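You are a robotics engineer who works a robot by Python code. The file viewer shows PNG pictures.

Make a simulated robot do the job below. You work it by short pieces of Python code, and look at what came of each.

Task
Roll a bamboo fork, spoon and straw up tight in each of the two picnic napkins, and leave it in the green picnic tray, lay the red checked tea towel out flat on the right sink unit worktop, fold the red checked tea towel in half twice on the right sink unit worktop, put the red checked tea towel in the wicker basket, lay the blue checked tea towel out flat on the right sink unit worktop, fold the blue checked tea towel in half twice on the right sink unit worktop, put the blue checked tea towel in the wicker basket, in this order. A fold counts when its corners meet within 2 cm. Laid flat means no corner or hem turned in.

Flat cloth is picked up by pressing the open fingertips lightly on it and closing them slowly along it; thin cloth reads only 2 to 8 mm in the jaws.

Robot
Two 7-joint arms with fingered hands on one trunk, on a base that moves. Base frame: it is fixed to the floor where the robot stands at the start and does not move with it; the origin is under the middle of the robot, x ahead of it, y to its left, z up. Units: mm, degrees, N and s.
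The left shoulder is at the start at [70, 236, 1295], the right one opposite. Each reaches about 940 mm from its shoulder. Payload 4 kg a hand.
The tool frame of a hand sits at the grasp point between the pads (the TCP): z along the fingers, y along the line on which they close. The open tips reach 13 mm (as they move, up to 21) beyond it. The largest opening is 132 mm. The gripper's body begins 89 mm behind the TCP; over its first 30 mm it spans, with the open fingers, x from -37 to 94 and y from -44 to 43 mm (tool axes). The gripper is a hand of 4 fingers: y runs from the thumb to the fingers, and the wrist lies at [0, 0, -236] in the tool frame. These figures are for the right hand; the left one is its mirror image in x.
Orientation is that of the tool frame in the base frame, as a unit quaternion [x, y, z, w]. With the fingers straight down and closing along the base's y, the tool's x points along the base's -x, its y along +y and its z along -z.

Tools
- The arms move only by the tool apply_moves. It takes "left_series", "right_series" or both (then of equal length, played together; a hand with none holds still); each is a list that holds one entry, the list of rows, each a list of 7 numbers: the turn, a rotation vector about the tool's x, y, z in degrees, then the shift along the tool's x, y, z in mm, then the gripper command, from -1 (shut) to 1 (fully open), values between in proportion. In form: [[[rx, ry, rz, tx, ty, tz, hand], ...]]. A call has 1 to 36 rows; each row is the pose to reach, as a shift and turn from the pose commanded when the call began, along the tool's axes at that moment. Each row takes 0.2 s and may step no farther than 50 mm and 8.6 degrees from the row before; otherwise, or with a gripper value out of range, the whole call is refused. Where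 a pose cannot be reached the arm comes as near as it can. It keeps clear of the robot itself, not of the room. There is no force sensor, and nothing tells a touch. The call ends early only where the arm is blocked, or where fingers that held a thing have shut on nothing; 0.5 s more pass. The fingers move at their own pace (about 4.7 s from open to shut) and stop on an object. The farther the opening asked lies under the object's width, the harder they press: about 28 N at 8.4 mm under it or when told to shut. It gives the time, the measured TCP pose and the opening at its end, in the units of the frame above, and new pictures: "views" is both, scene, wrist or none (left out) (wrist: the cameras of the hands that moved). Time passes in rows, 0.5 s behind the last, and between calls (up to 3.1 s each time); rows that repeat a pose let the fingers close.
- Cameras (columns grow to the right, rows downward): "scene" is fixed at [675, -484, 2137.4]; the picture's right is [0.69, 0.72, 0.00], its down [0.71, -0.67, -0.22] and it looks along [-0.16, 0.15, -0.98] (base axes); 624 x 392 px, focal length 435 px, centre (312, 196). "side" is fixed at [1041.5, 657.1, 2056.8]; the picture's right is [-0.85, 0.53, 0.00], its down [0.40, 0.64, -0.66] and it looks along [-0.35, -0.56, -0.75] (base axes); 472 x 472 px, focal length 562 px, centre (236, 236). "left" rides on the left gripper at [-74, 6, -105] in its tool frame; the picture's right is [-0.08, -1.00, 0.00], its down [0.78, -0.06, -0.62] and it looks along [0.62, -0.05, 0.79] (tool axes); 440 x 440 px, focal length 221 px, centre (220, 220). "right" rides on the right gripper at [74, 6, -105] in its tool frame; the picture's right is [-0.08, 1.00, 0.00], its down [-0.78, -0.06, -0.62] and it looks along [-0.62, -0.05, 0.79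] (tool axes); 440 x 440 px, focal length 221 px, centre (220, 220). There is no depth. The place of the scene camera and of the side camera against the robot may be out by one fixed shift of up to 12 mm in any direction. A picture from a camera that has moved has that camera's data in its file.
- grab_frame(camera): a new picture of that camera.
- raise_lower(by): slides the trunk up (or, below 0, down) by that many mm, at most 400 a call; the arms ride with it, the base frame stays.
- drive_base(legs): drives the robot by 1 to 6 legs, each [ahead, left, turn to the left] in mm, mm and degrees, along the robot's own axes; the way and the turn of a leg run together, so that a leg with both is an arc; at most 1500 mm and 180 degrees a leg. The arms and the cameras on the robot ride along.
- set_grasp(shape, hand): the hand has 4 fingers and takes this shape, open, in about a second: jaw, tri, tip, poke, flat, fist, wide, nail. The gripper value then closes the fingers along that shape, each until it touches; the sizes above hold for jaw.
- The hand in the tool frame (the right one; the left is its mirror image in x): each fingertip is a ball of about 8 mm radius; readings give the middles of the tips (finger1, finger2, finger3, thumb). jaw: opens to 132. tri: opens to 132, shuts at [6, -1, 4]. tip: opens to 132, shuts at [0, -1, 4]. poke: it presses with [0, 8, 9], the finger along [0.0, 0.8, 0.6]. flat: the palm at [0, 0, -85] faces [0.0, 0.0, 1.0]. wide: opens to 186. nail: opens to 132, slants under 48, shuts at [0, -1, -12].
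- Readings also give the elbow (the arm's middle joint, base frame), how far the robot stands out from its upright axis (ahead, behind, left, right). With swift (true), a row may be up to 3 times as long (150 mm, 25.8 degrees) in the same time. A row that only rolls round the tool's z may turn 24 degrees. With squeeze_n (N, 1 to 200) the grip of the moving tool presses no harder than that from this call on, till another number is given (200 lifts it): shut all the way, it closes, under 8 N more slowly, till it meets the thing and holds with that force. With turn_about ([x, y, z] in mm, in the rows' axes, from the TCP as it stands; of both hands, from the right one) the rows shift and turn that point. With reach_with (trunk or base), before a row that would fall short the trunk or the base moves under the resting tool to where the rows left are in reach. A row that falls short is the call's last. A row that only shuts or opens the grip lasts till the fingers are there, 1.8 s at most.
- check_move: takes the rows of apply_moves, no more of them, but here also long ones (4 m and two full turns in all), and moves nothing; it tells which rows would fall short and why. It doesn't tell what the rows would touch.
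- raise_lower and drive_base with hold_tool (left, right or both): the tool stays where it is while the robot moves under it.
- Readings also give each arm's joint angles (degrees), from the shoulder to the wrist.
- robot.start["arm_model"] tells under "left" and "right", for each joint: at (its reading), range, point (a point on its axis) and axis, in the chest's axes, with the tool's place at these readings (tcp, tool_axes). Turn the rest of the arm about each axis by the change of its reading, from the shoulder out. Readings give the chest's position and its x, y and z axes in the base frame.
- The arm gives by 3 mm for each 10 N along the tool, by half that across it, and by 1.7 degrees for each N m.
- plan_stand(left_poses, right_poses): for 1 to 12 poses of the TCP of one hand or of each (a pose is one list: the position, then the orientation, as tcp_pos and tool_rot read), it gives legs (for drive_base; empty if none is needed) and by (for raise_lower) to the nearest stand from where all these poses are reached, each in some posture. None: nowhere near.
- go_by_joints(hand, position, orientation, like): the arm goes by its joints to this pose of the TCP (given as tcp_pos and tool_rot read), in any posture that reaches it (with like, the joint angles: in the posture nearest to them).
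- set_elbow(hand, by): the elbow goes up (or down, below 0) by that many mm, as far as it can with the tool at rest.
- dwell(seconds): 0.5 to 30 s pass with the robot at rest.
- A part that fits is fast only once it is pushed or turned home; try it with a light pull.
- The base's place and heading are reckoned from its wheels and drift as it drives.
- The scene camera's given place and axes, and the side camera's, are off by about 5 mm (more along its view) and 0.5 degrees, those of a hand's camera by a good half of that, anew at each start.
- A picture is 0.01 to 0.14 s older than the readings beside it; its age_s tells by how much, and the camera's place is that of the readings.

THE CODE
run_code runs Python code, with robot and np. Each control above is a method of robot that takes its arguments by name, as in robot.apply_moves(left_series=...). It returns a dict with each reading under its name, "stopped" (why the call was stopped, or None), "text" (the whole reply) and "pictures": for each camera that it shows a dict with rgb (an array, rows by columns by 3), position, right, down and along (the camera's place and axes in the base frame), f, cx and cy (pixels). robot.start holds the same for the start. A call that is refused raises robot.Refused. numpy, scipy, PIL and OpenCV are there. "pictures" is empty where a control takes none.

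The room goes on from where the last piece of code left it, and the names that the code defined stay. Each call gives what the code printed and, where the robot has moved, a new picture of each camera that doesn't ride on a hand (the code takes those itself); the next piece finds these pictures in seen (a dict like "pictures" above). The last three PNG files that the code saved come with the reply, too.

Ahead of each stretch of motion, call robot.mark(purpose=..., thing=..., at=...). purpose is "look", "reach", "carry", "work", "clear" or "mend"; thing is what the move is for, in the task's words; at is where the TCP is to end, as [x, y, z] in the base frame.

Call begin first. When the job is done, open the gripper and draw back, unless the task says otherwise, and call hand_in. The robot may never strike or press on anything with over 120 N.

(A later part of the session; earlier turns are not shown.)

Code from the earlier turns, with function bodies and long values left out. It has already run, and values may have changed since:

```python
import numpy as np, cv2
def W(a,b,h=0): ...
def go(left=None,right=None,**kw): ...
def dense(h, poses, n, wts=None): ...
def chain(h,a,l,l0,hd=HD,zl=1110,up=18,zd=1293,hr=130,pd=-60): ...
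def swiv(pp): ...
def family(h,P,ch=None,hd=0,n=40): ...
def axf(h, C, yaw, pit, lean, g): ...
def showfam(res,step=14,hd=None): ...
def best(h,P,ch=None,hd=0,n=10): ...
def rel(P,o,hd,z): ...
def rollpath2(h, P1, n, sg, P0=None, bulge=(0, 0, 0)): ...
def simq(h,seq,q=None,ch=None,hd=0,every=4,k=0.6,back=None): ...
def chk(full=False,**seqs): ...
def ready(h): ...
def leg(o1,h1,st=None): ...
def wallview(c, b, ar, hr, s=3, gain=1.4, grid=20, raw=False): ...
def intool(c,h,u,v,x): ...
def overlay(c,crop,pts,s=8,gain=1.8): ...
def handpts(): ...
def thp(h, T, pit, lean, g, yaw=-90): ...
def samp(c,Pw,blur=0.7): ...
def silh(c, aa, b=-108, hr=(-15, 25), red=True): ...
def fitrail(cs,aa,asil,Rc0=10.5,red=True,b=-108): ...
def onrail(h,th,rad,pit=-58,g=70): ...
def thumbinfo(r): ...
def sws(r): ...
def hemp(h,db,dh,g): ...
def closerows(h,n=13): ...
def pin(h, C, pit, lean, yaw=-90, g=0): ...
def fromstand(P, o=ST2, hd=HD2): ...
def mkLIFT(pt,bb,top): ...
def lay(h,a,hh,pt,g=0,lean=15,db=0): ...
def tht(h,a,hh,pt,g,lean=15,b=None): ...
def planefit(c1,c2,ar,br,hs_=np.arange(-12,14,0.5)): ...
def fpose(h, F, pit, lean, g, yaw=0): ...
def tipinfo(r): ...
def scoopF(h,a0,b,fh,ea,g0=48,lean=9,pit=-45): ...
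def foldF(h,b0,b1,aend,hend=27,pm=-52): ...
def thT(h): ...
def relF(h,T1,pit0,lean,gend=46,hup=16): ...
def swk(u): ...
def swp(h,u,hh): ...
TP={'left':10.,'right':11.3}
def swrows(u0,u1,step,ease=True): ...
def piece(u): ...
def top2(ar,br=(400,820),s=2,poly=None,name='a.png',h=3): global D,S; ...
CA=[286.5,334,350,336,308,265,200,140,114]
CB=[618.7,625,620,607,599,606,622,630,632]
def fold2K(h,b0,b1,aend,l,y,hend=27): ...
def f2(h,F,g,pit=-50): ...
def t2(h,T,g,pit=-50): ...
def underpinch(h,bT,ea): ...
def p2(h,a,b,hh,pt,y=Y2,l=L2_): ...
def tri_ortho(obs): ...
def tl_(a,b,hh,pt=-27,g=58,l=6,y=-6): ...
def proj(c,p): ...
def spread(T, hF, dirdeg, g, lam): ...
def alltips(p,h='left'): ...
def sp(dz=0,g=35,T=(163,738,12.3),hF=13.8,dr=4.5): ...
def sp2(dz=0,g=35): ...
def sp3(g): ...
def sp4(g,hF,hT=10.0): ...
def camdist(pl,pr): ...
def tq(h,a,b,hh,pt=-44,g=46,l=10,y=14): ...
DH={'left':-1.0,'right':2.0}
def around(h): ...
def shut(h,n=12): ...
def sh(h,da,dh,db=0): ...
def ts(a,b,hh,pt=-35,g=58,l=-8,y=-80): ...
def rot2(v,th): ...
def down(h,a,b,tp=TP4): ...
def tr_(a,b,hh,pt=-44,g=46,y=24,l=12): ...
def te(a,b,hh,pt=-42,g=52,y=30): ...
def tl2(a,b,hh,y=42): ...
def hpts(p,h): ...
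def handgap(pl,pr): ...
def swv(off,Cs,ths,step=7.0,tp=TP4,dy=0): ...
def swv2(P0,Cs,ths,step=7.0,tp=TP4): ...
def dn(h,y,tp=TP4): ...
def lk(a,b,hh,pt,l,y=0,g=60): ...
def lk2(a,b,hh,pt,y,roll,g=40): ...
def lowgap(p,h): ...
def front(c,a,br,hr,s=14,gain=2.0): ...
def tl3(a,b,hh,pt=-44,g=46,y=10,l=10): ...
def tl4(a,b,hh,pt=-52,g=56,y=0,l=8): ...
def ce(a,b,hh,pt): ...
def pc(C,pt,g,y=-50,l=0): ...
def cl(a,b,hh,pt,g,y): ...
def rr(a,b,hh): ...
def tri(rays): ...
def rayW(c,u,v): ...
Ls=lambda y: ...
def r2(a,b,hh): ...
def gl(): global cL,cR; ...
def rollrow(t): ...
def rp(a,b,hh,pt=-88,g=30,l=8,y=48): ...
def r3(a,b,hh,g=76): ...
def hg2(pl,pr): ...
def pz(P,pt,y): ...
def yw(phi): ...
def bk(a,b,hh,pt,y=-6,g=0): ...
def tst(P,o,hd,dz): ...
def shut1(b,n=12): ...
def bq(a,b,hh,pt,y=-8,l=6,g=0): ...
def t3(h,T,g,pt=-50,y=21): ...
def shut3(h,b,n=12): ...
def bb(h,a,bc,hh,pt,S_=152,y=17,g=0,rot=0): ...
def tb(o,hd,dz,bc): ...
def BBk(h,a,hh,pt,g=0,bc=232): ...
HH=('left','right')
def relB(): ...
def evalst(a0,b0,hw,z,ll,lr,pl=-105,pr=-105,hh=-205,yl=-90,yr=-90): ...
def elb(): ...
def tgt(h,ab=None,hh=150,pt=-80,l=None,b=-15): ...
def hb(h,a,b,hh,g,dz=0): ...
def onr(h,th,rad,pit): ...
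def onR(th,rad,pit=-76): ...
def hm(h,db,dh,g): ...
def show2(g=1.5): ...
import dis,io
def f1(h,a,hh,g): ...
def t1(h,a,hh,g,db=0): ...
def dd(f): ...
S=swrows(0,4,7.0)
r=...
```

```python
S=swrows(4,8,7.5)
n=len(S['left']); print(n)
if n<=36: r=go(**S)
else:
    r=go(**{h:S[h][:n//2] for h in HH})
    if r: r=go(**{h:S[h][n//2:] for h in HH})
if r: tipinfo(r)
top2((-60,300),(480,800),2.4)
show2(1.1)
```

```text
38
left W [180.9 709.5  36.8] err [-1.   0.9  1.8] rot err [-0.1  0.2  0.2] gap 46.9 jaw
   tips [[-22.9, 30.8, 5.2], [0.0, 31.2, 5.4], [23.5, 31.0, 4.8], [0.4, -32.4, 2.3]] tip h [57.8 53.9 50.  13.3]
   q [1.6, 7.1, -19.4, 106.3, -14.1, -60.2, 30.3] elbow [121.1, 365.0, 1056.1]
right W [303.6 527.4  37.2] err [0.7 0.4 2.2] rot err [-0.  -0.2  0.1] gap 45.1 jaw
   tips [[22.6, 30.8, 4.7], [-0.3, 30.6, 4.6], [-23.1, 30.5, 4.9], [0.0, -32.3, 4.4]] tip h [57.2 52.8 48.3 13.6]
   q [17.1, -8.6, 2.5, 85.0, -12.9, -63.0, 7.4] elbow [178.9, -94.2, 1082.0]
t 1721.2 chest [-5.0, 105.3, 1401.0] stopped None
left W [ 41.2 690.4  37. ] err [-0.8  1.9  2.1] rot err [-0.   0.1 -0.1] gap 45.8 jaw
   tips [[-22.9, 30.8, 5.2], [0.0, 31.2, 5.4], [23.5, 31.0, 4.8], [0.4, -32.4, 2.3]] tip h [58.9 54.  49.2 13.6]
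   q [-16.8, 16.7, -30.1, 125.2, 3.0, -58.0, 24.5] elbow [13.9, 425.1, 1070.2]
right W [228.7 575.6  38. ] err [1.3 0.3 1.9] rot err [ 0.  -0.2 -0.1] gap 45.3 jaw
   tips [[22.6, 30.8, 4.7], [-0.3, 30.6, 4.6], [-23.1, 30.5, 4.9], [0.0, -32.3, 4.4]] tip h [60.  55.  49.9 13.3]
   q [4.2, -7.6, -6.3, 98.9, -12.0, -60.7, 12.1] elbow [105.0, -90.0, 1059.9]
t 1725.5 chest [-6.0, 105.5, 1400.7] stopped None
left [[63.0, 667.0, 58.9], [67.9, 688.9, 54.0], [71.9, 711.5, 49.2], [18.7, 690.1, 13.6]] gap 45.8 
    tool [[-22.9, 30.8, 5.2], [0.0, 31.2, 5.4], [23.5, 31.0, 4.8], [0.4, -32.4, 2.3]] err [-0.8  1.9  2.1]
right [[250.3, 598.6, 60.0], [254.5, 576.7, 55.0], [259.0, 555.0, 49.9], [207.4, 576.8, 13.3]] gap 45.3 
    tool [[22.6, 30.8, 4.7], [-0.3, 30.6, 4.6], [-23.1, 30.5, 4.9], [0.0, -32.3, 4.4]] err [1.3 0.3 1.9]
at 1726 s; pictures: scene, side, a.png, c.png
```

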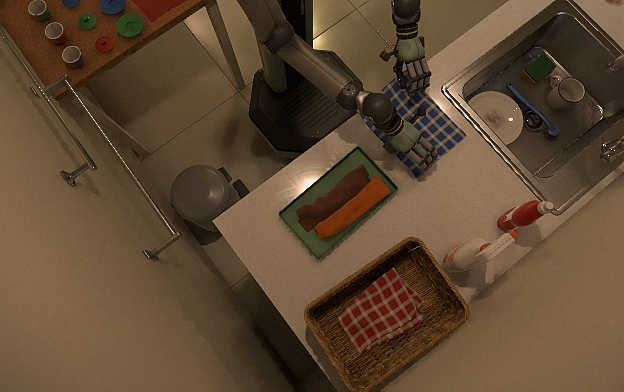

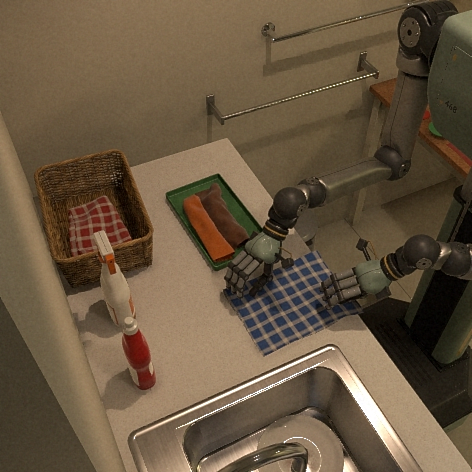

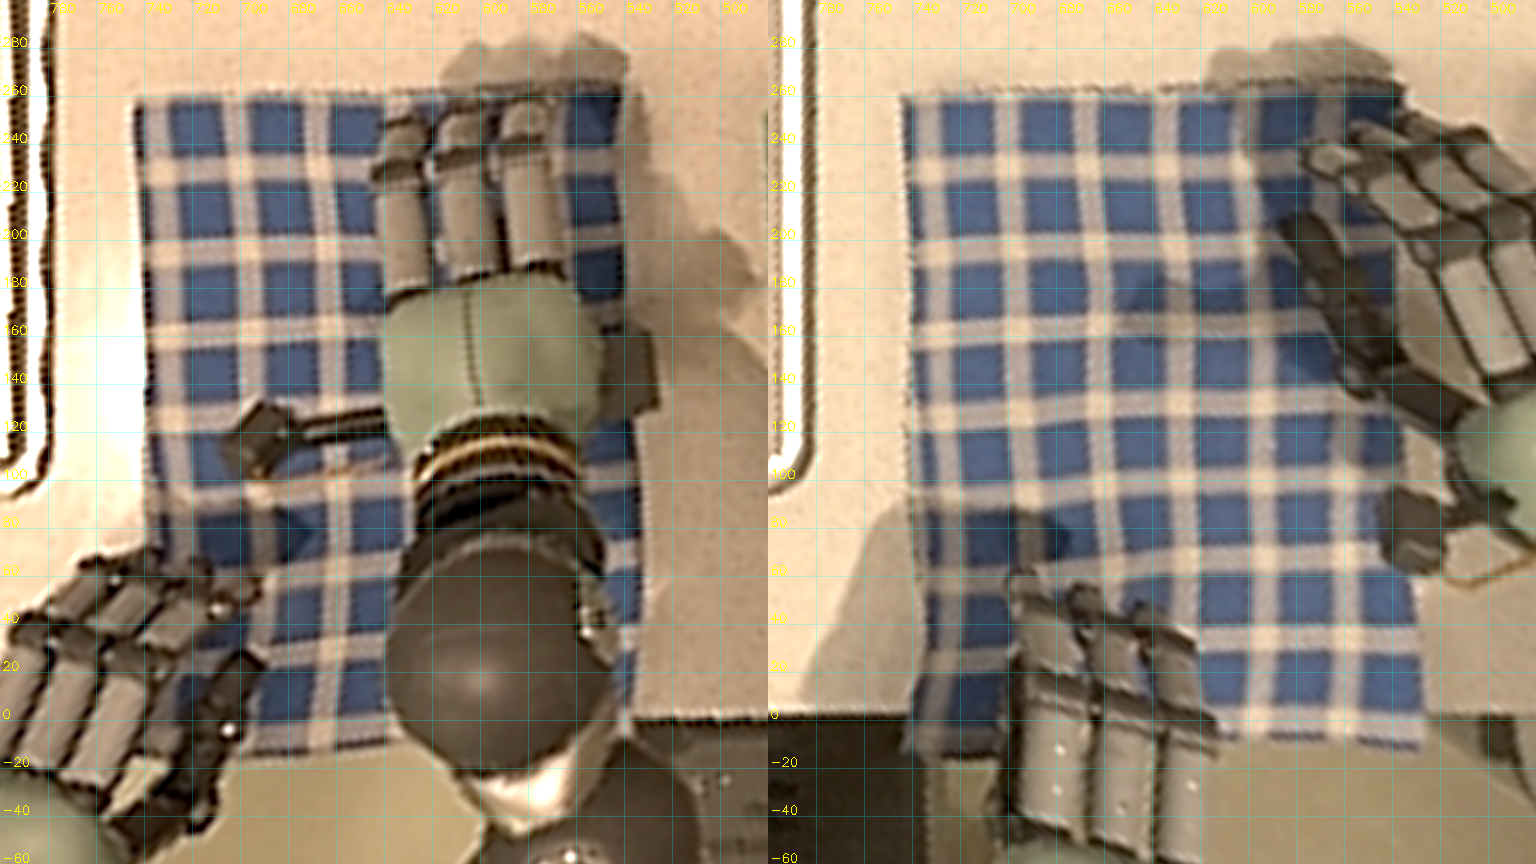

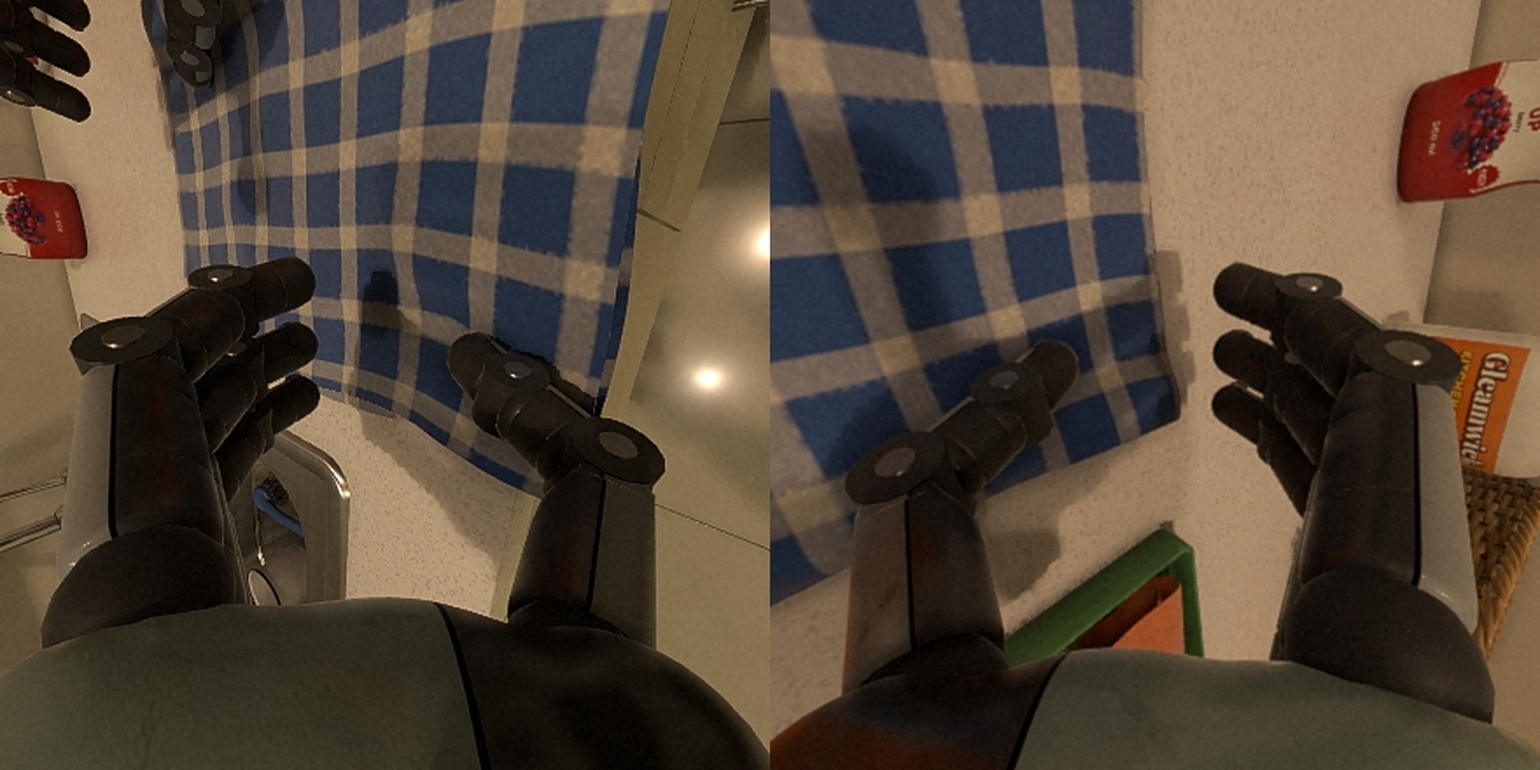

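```python
BT={'left':710,'right':561}
robot.mark(purpose='work',thing='blue checked tea towel',at=[float(x) for x in W(20,635,12)])
S={'left':dense('left',[swp('left',8,24),tq('left',30,BT['left'],28),tq('left',32,BT['left'],24)],12),
   'right':dense('right',[swp('right',8,30),tq('right',120,BT['right']-6,38),tq('right',36,BT['right'],26)],12)}
A0={'left':32,'right':36}; DR={'left':12,'right':16}
for h in HH:
    S[h]+=[tq(h,A0[h],BT[h],TP[h]+d) for d in (7,2.5,0,0)]
    S[h]+=[tq(h,A0[h]-DR[h]*u,BT[h],TP[h]) for u in np.linspace(0,1,6)[1:]]
print(chk(**S), min(hg2(a,b)[0] for a,b in zip(S['left'],S['right'])))
if min(hg2(a,b)[0] for a,b in zip(S['left'],S['right']))>=7: r=go(**S)
top2((-60,300),(480,800),2.4)
show2(1.1)
```

```text
OK 23
left W [ 39.9 706.6  37.7] err [-0.6  1.   1.9] rot err [-0.1  0.   0.2] gap 46.2 jaw
   tips [[-22.9, 30.8, 5.2], [0.0, 31.2, 5.4], [23.5, 31.0, 4.8], [0.4, -32.4, 2.3]] tip h [58.3 55.6 53.  13.5]
   q [-17.2, 19.2, -22.4, 125.7, -16.0, -55.6, 28.8] elbow [16.1, 443.0, 1076.1]
right W [ 41.4 566.1  38.4] err [0.8 0.7 1.3] rot err [-0.2  0.2  0. ] gap 44.0 jaw
   tips [[22.6, 30.8, 4.7], [-0.3, 30.6, 4.6], [-23.1, 30.5, 4.9], [0.0, -32.3, 4.4]] tip h [59.4 56.4 53.3 12.8]
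   q [-25.9, -0.3, -11.0, 126.6, -15.3, -57.1, 7.6] elbow [-78.1, -118.0, 1075.9]
t 1730.2 chest [-6.8, 105.2, 1401.3] stopped None
at 1730 s; pictures: scene, side, a.png, c.png
```

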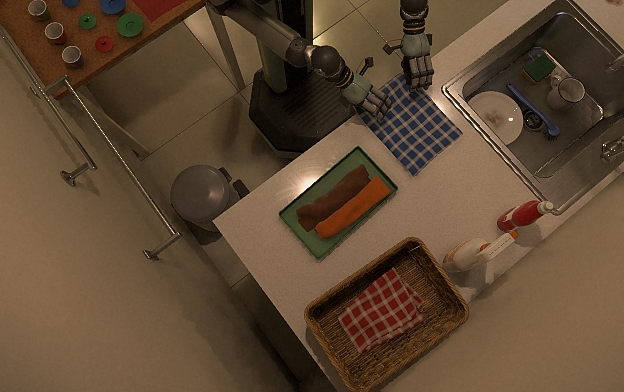

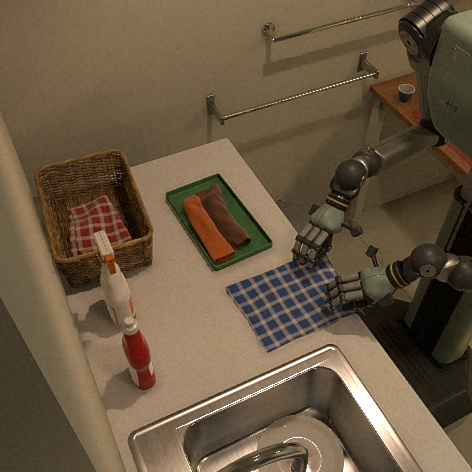

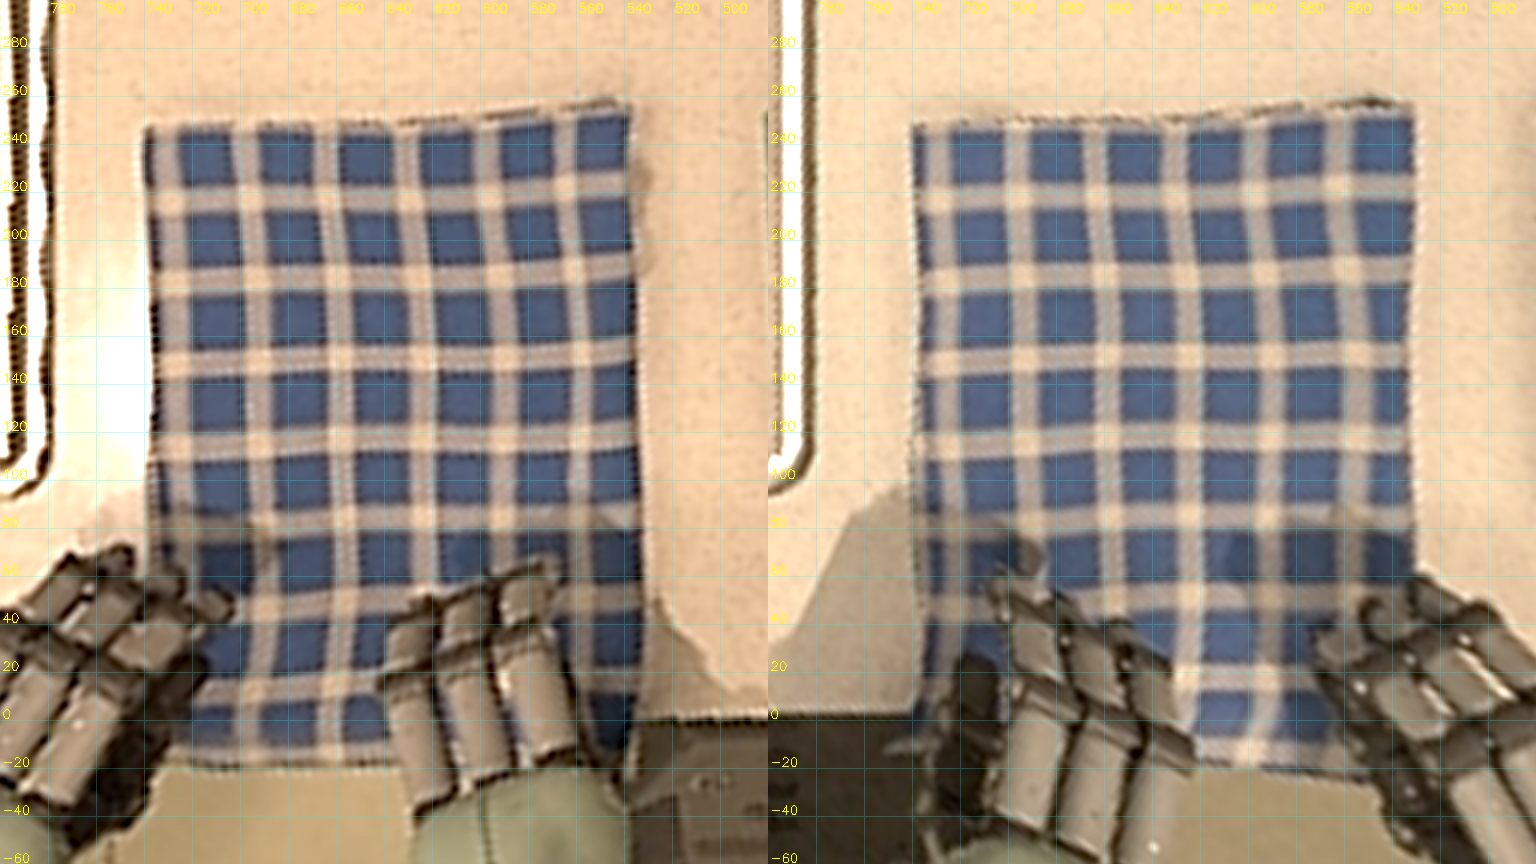

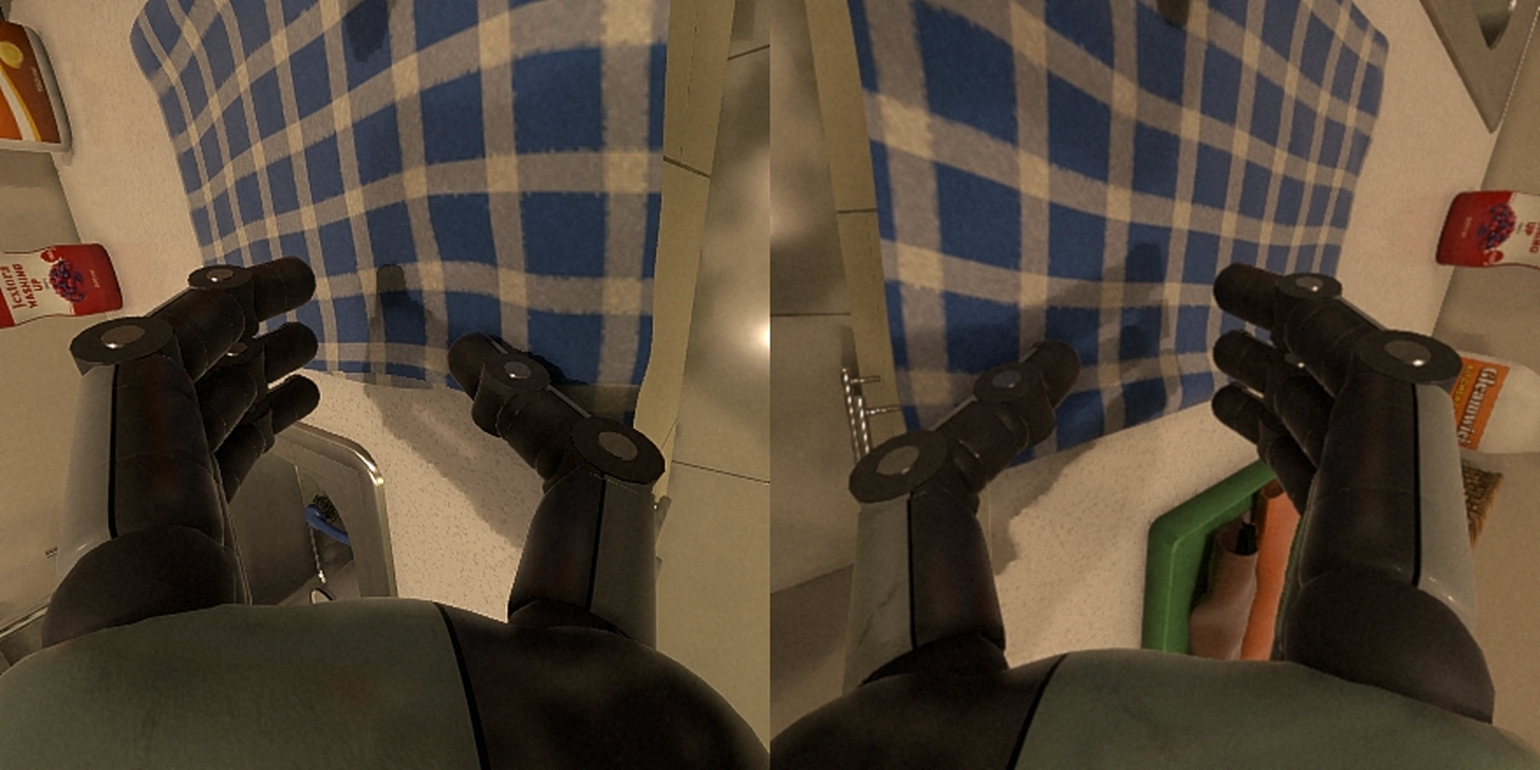

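```python
BT={'left':708,'right':562}
robot.mark(purpose='reach',thing='blue checked tea towel',at=[float(x) for x in W(0,635,5)])
def around2(h):
    K=((13,22,50,-45),(-4,33,58,-46),(-32,28,66,-48),(-46,0,70,-50),(-42,-32,72,-50),(-27,-41,72,-50),(-14,-35,66,-50))
    return dense(h,[t2(h,(a,BT[h],hh+DH[h]),g,pt) for a,hh,g,pt in K],15)
S={h:around2(h) for h in HH}
print(chk(**S), min(hg2(a,b)[0] for a,b in zip(S['left'],S['right'])))
r=go(**S)
if r: tipinfo(r)
top2((-60,300),(480,800),2.4)
show2(1.3)
```

```text
OK 20
left W [  9.7 704.2   0. ] err [-0.4  1.5  0.5] rot err [ 0.1 -0.2  0.1] gap 65.6 jaw
   tips [[-23.5, 40.8, 5.4], [0.0, 40.5, 4.8], [23.1, 41.1, 4.9], [-0.1, -42.3, 4.5]] tip h [ 30.4  27.9  25.7 -35.2]
   q [-25.3, 21.3, -27.2, 122.1, 0.1, -39.5, 15.5] elbow [-28.1, 456.0, 1091.9]
right W [ 10.6 567.9   2.5] err [0.5 0.6 0. ] rot err [ 0.2 -0.   0.1] gap 66.0 jaw
   tips [[23.6, 41.3, 5.4], [-0.4, 40.7, 5.0], [-22.9, 40.9, 5.2], [0.3, -42.4, 3.4]] tip h [ 33.3  30.4  27.9 -32. ]
   q [-33.8, 3.0, -14.2, 123.0, -7.3, -39.8, 1.2] elbow [-122.9, -133.0, 1096.1]
t 1734.3 chest [-7.0, 105.3, 1401.3] stopped None
left [[30.1, 674.2, 30.4], [38.3, 696.1, 27.9], [47.3, 717.3, 25.7], [-13.7, 709.2, -35.2]] gap 65.6 
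    tool [[-23.5, 40.8, 5.4], [0.0, 40.5, 4.8], [23.1, 41.1, 4.9], [-0.1, -42.3, 4.5]] err [-0.4  1.5  0.5]
right [[31.5, 598.0, 33.3], [39.6, 575.6, 30.4], [48.1, 554.9, 27.9], [-13.8, 562.8, -32.0]] gap 66.0 
    tool [[23.6, 41.3, 5.4], [-0.4, 40.7, 5.0], [-22.9, 40.9, 5.2], [0.3, -42.4, 3.4]] err [0.5 0.6 0. ]
at 1734 s; pictures: scene, side, a.png, c.png
```

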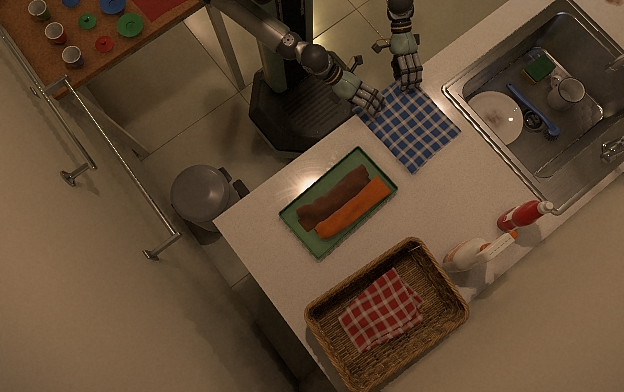

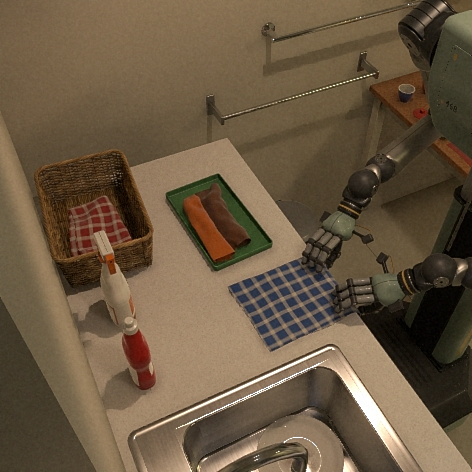

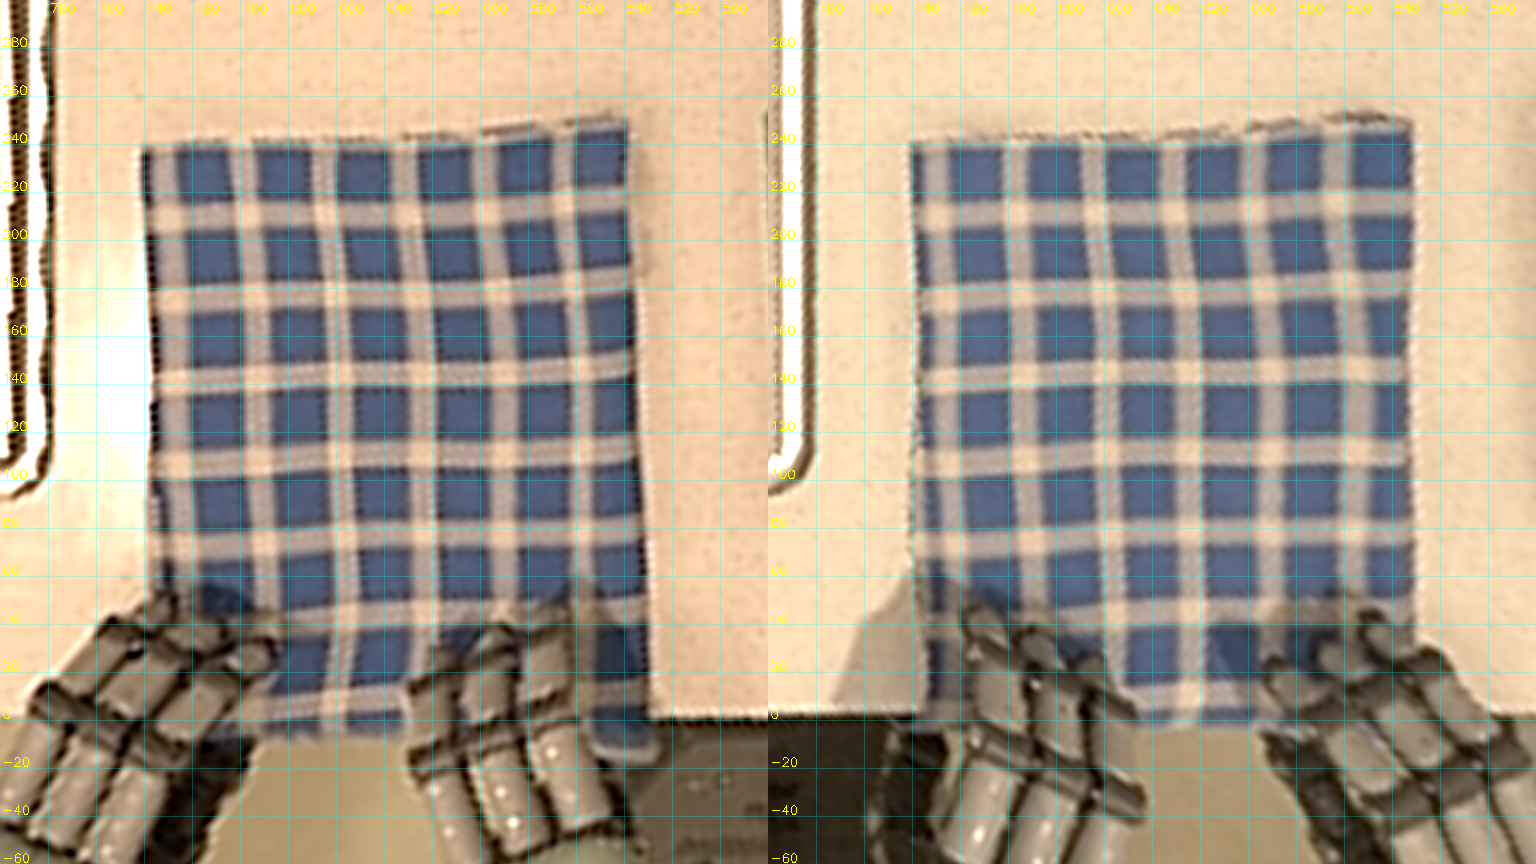

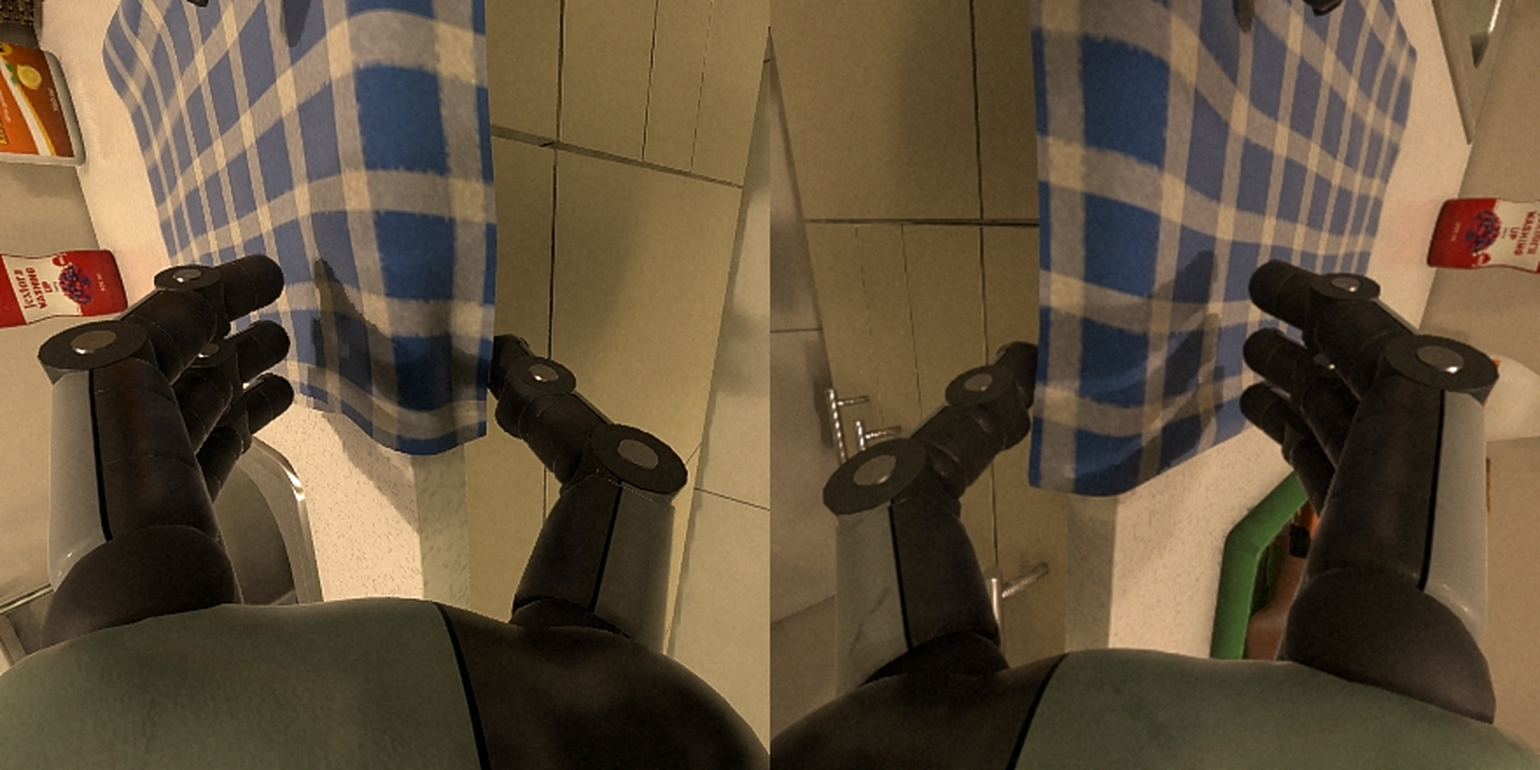

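```python
robot.mark(purpose='mend',thing='blue checked tea towel',at=[float(x) for x in W(5,635,-10)])
FB={'left':695,'right':575}; FH={'left':11.8,'right':13.0}
S={}
for h in HH:
    S[h]=[f2(h,(a,FB[h],FH[h]+d),66) for a,d in ((30,16),(23,12),(21,6),(21,2),(21,0),(21,0),(23,0),(25.5,0),(28,0),(30.5,0),(32,0),(32,0),(32,5),(32,12),(32,18))]
print(chk(**S), min(hg2(a,b)[0] for a,b in zip(S['left'],S['right'])))
r=go(**S)
if r: tipinfo(r)
top2((-60,300),(480,800),2.4)
show2(1.3)
```

```text
OK 23
left W [  1.7 704.    1.7] err [-1.3  0.9  0.1] rot err [ 0.1 -0.2  0.1] gap 65.6 jaw
   tips [[-23.5, 40.8, 5.4], [0.0, 40.5, 4.8], [23.1, 41.1, 4.9], [-0.1, -42.3, 4.5]] tip h [ 32.1  29.6  27.4 -33.5]
   q [-26.6, 21.5, -27.4, 123.1, 1.0, -39.3, 14.7] elbow [-35.1, 457.8, 1095.8]
right W [  3.3 567.7   3.2] err [0.4 0.8 0.4] rot err [ 0.2 -0.   0.1] gap 65.8 jaw
   tips [[23.6, 41.3, 5.4], [-0.4, 40.7, 5.0], [-23.2, 41.4, 5.7], [0.3, -42.4, 3.4]] tip h [ 34.   31.1  28.6 -31.3]
   q [-35.3, 2.6, -14.0, 123.8, -7.3, -39.3, 0.4] elbow [-131.1, -130.8, 1100.0]
t 1737.8 chest [-7.0, 105.1, 1401.4] stopped None
left [[22.1, 674.0, 32.1], [30.3, 695.9, 29.6], [39.3, 717.1, 27.4], [-21.7, 709.0, -33.5]] gap 65.6 
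    tool [[-23.5, 40.8, 5.4], [0.0, 40.5, 4.8], [23.1, 41.1, 4.9], [-0.1, -42.3, 4.5]] err [-1.3  0.9  0.1]
right [[24.3, 597.8, 34.0], [32.4, 575.4, 31.1], [41.7, 554.7, 28.6], [-21.0, 562.6, -31.3]] gap 65.8 
    tool [[23.6, 41.3, 5.4], [-0.4, 40.7, 5.0], [-23.2, 41.4, 5.7], [0.3, -42.4, 3.4]] err [0.4 0.8 0.4]
at 1738 s; pictures: scene, side, a.png, c.png
```

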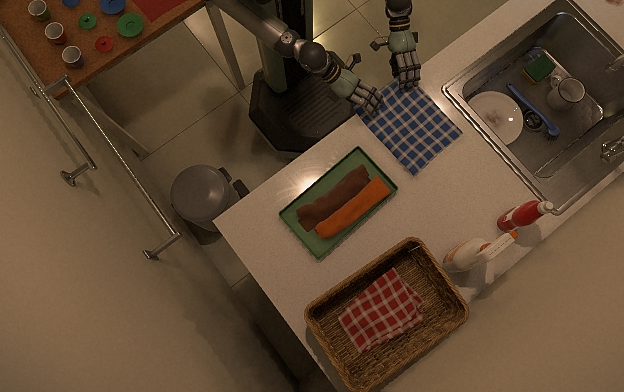

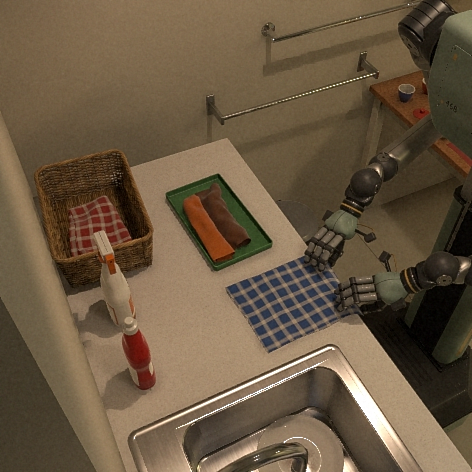

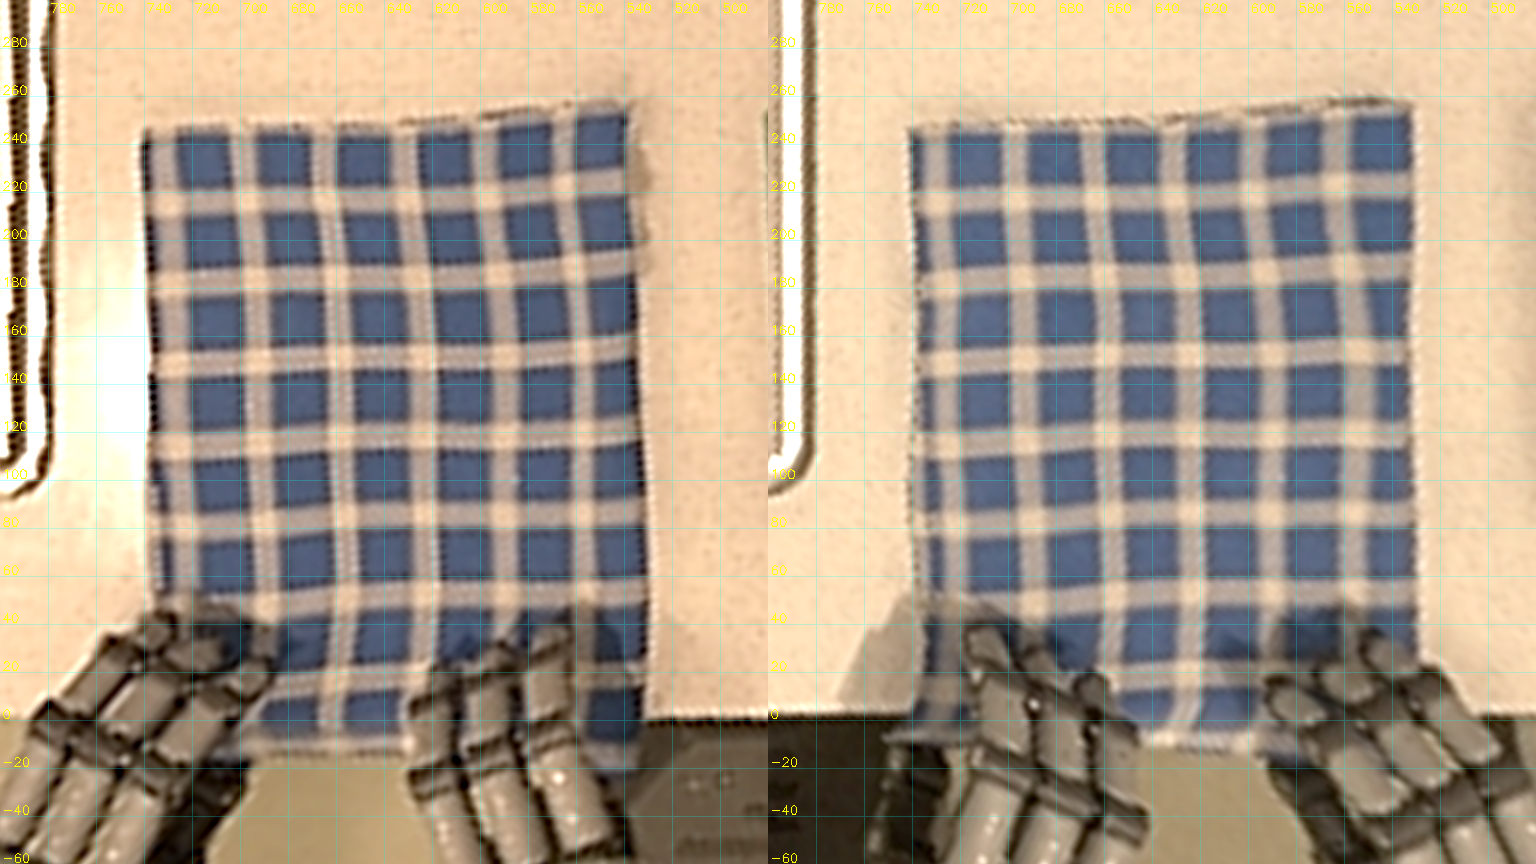

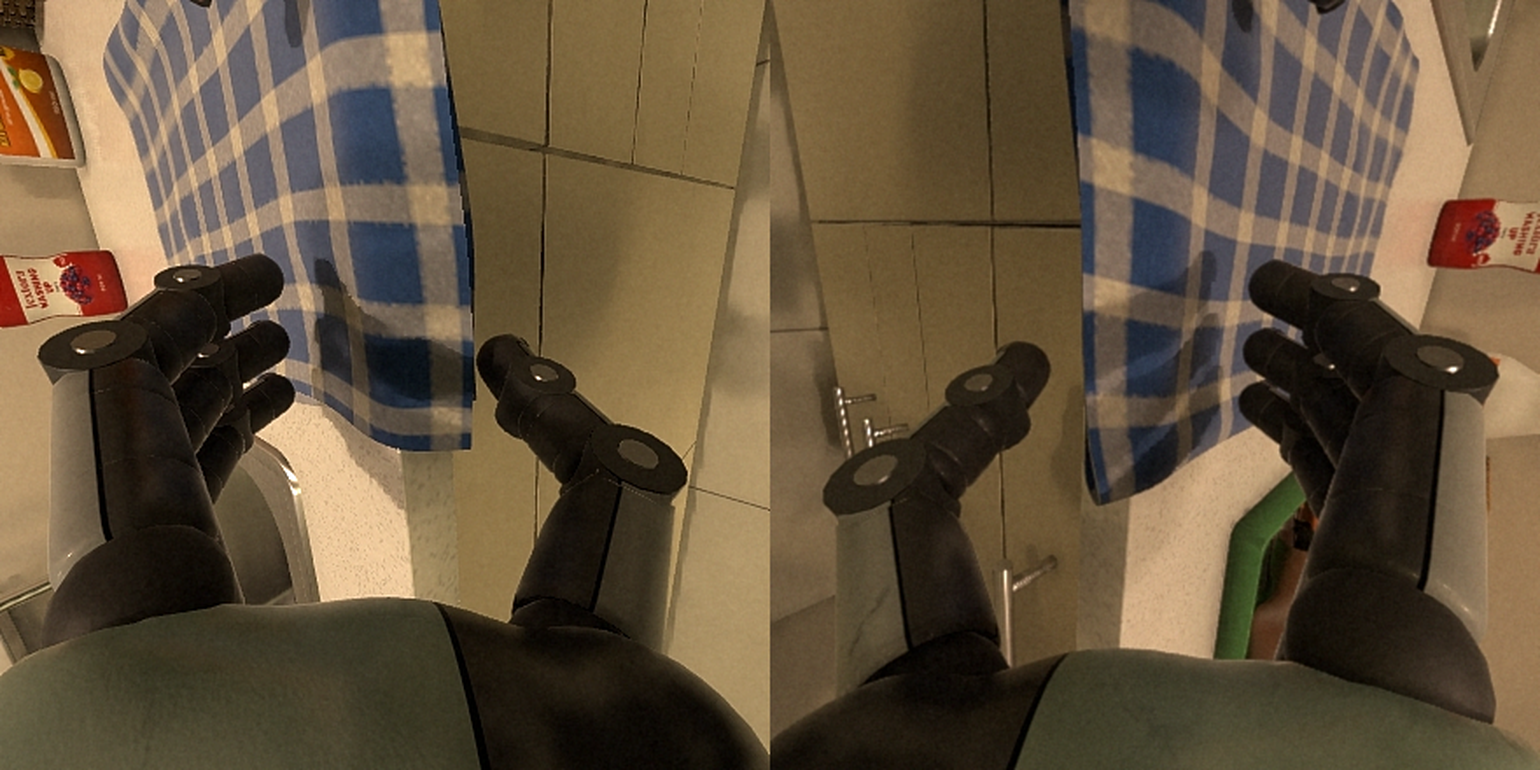

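```python
robot.mark(purpose='reach',thing='blue checked tea towel',at=[float(x) for x in W(0,635,15)])
TA={'left':-10.5,'right':-11.0}
S={}
for h in HH:
    S[h]=[t2(h,(a,BT[h],hh+DH[h]),g) for a,hh,g in ((-18,-36,67),(-13,-36,67),(TA[h],-34,66),(TA[h],-30,62),(TA[h],-26,57),(TA[h],-22,52),(TA[h],-18,47),(TA[h],-14,42),(TA[h],-10,38))]
print(chk(**S), min(hg2(a,b)[0] for a,b in zip(S['left'],S['right'])))
r=go(**S)
if r: tipinfo(r)
show2(1.4)
```

```text
OK 23
left W [  3.7 706.1  14.2] err [-1.2  1.2  0.5] rot err [ 0.1 -0.2  0.1] gap 39.8 jaw
   tips [[-22.7, 27.9, 5.5], [0.7, 27.7, 5.4], [23.1, 27.3, 4.5], [-0.6, -28.2, 2.7]] tip h [34.6 31.9 29.6 -9. ]
   q [-26.4, 22.0, -26.8, 125.0, 0.1, -41.2, 15.7] elbow [-33.0, 459.8, 1095.9]
right W [  4.1 566.   16.7] err [-0.2  0.9 -0. ] rot err [ 0.2 -0.   0.1] gap 40.0 jaw
   tips [[23.6, 29.0, 5.5], [0.2, 27.8, 5.0], [-22.9, 28.5, 4.8], [-0.7, -28.3, 3.8]] tip h [38.  34.8 32.9 -7.4]
   q [-35.3, 2.9, -14.0, 126.1, -7.6, -41.4, 1.1] elbow [-131.1, -132.1, 1101.1]
t 1740.0 chest [-7.2, 105.2, 1401.4] stopped None
left [[16.4, 678.8, 34.6], [24.9, 700.5, 31.9], [32.4, 721.5, 29.6], [-12.3, 709.1, -9.0]] gap 39.8 
    tool [[-22.7, 27.9, 5.5], [0.7, 27.7, 5.4], [23.1, 27.3, 4.5], [-0.6, -28.2, 2.7]] err [-1.2  1.2  0.5]
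right [[17.4, 594.2, 38.0], [24.9, 572.2, 34.8], [33.7, 550.9, 32.9], [-10.7, 562.2, -7.4]] gap 40.0 
    tool [[23.6, 29.0, 5.5], [0.2, 27.8, 5.0], [-22.9, 28.5, 4.8], [-0.7, -28.3, 3.8]] err [-0.2  0.9 -0. ]
at 1740 s; pictures: scene, side, c.png
```

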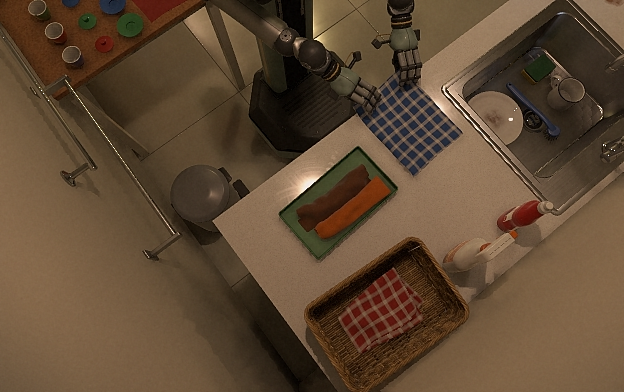

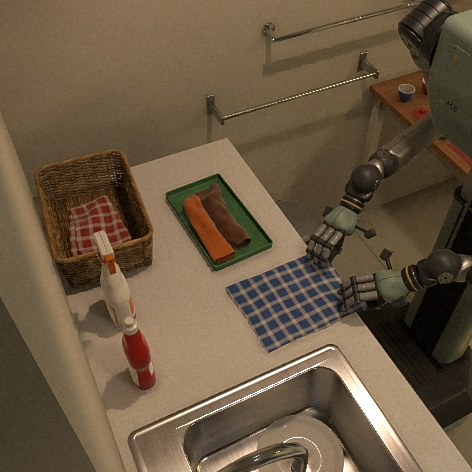

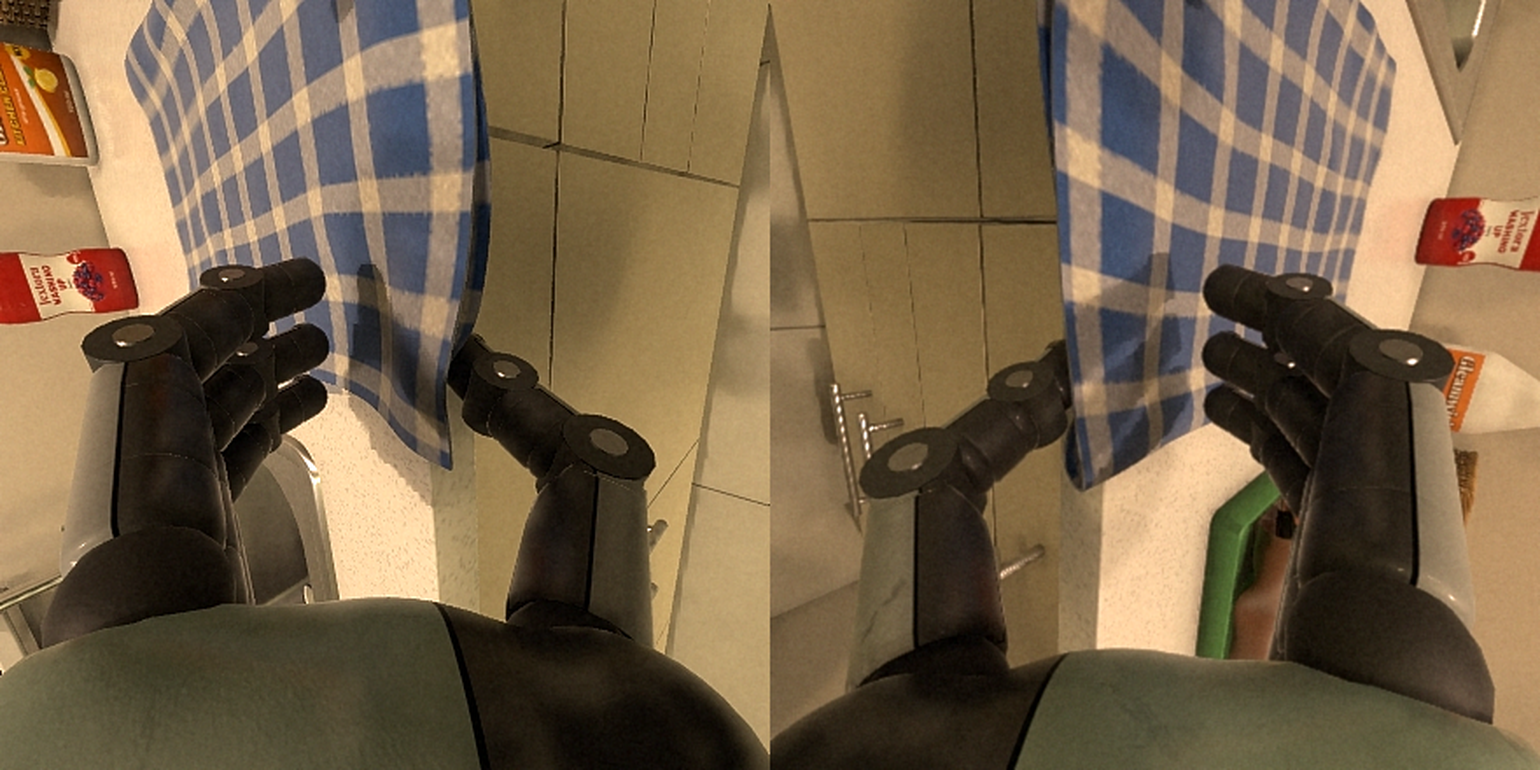

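```python
S={}
for h in HH:
    S[h]=[t2(h,(np.interp(u,[0,0.55,1],[TA[h],-10.5,-6]),BT[h],np.interp(u,[0,0.55,1],[-10,4,12])+(1 if h=='left' else 2)*u+DH[h]*(1-u)),38*(1-u)) for u in np.linspace(0,1,10)[1:]]
    S[h]+=[S[h][-1]]*3
print(chk(**S), min(hg2(a,b)[0] for a,b in zip(S['left'],S['right'])))
r=go(**S)
if r: tipinfo(r)
top2((-60,300),(480,800),2.4)
show2(1.4)
```

```text
OK 28
left W [ -3.  708.9  23.6] err [-0.5  1.   0.4] rot err [ 0.1 -0.2  0.1] gap 3.5 jaw
   tips [[-23.3, 7.4, 4.1], [-0.3, 10.5, 5.3], [23.9, 8.2, 3.9], [0.1, -7.8, 1.9]] tip h [29.3 28.3 24.7 16.4]
   q [-27.7, 22.7, -26.5, 127.3, 0.4, -42.0, 15.6] elbow [-39.0, 464.9, 1100.0]
right W [ -2.2 563.5  23.9] err [ 0.4  1.4 -0.3] rot err [ 0.2 -0.   0.1] gap 2.2 jaw
   tips [[23.0, 4.8, 2.7], [0.6, 10.3, 4.9], [-22.7, 4.0, 3.1], [0.0, -7.3, 2.0]] tip h [28.4 28.7 22.4 17.1]
   q [-36.6, 3.3, -13.9, 127.9, -7.7, -41.9, 1.2] elbow [-137.8, -134.0, 1104.9]
t 1744.8 chest [-7.1, 105.3, 1401.4] stopped None
left [[-4.3, 684.8, 29.3], [7.1, 705.0, 28.3], [13.6, 728.2, 24.7], [-6.6, 709.5, 16.4]] gap 3.5 
    tool [[-23.3, 7.4, 4.1], [-0.3, 10.5, 5.3], [23.9, 8.2, 3.9], [0.1, -7.8, 1.9]] err [-0.5  1.   0.4]
right [[-5.7, 586.5, 28.4], [7.4, 567.4, 28.7], [10.8, 544.3, 22.4], [-5.4, 563.1, 17.1]] gap 2.2 
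    tool [[23.0, 4.8, 2.7], [0.6, 10.3, 4.9], [-22.7, 4.0, 3.1], [0.0, -7.3, 2.0]] err [ 0.4  1.4 -0.3]
at 1745 s; pictures: scene, side, a.png, c.png
```

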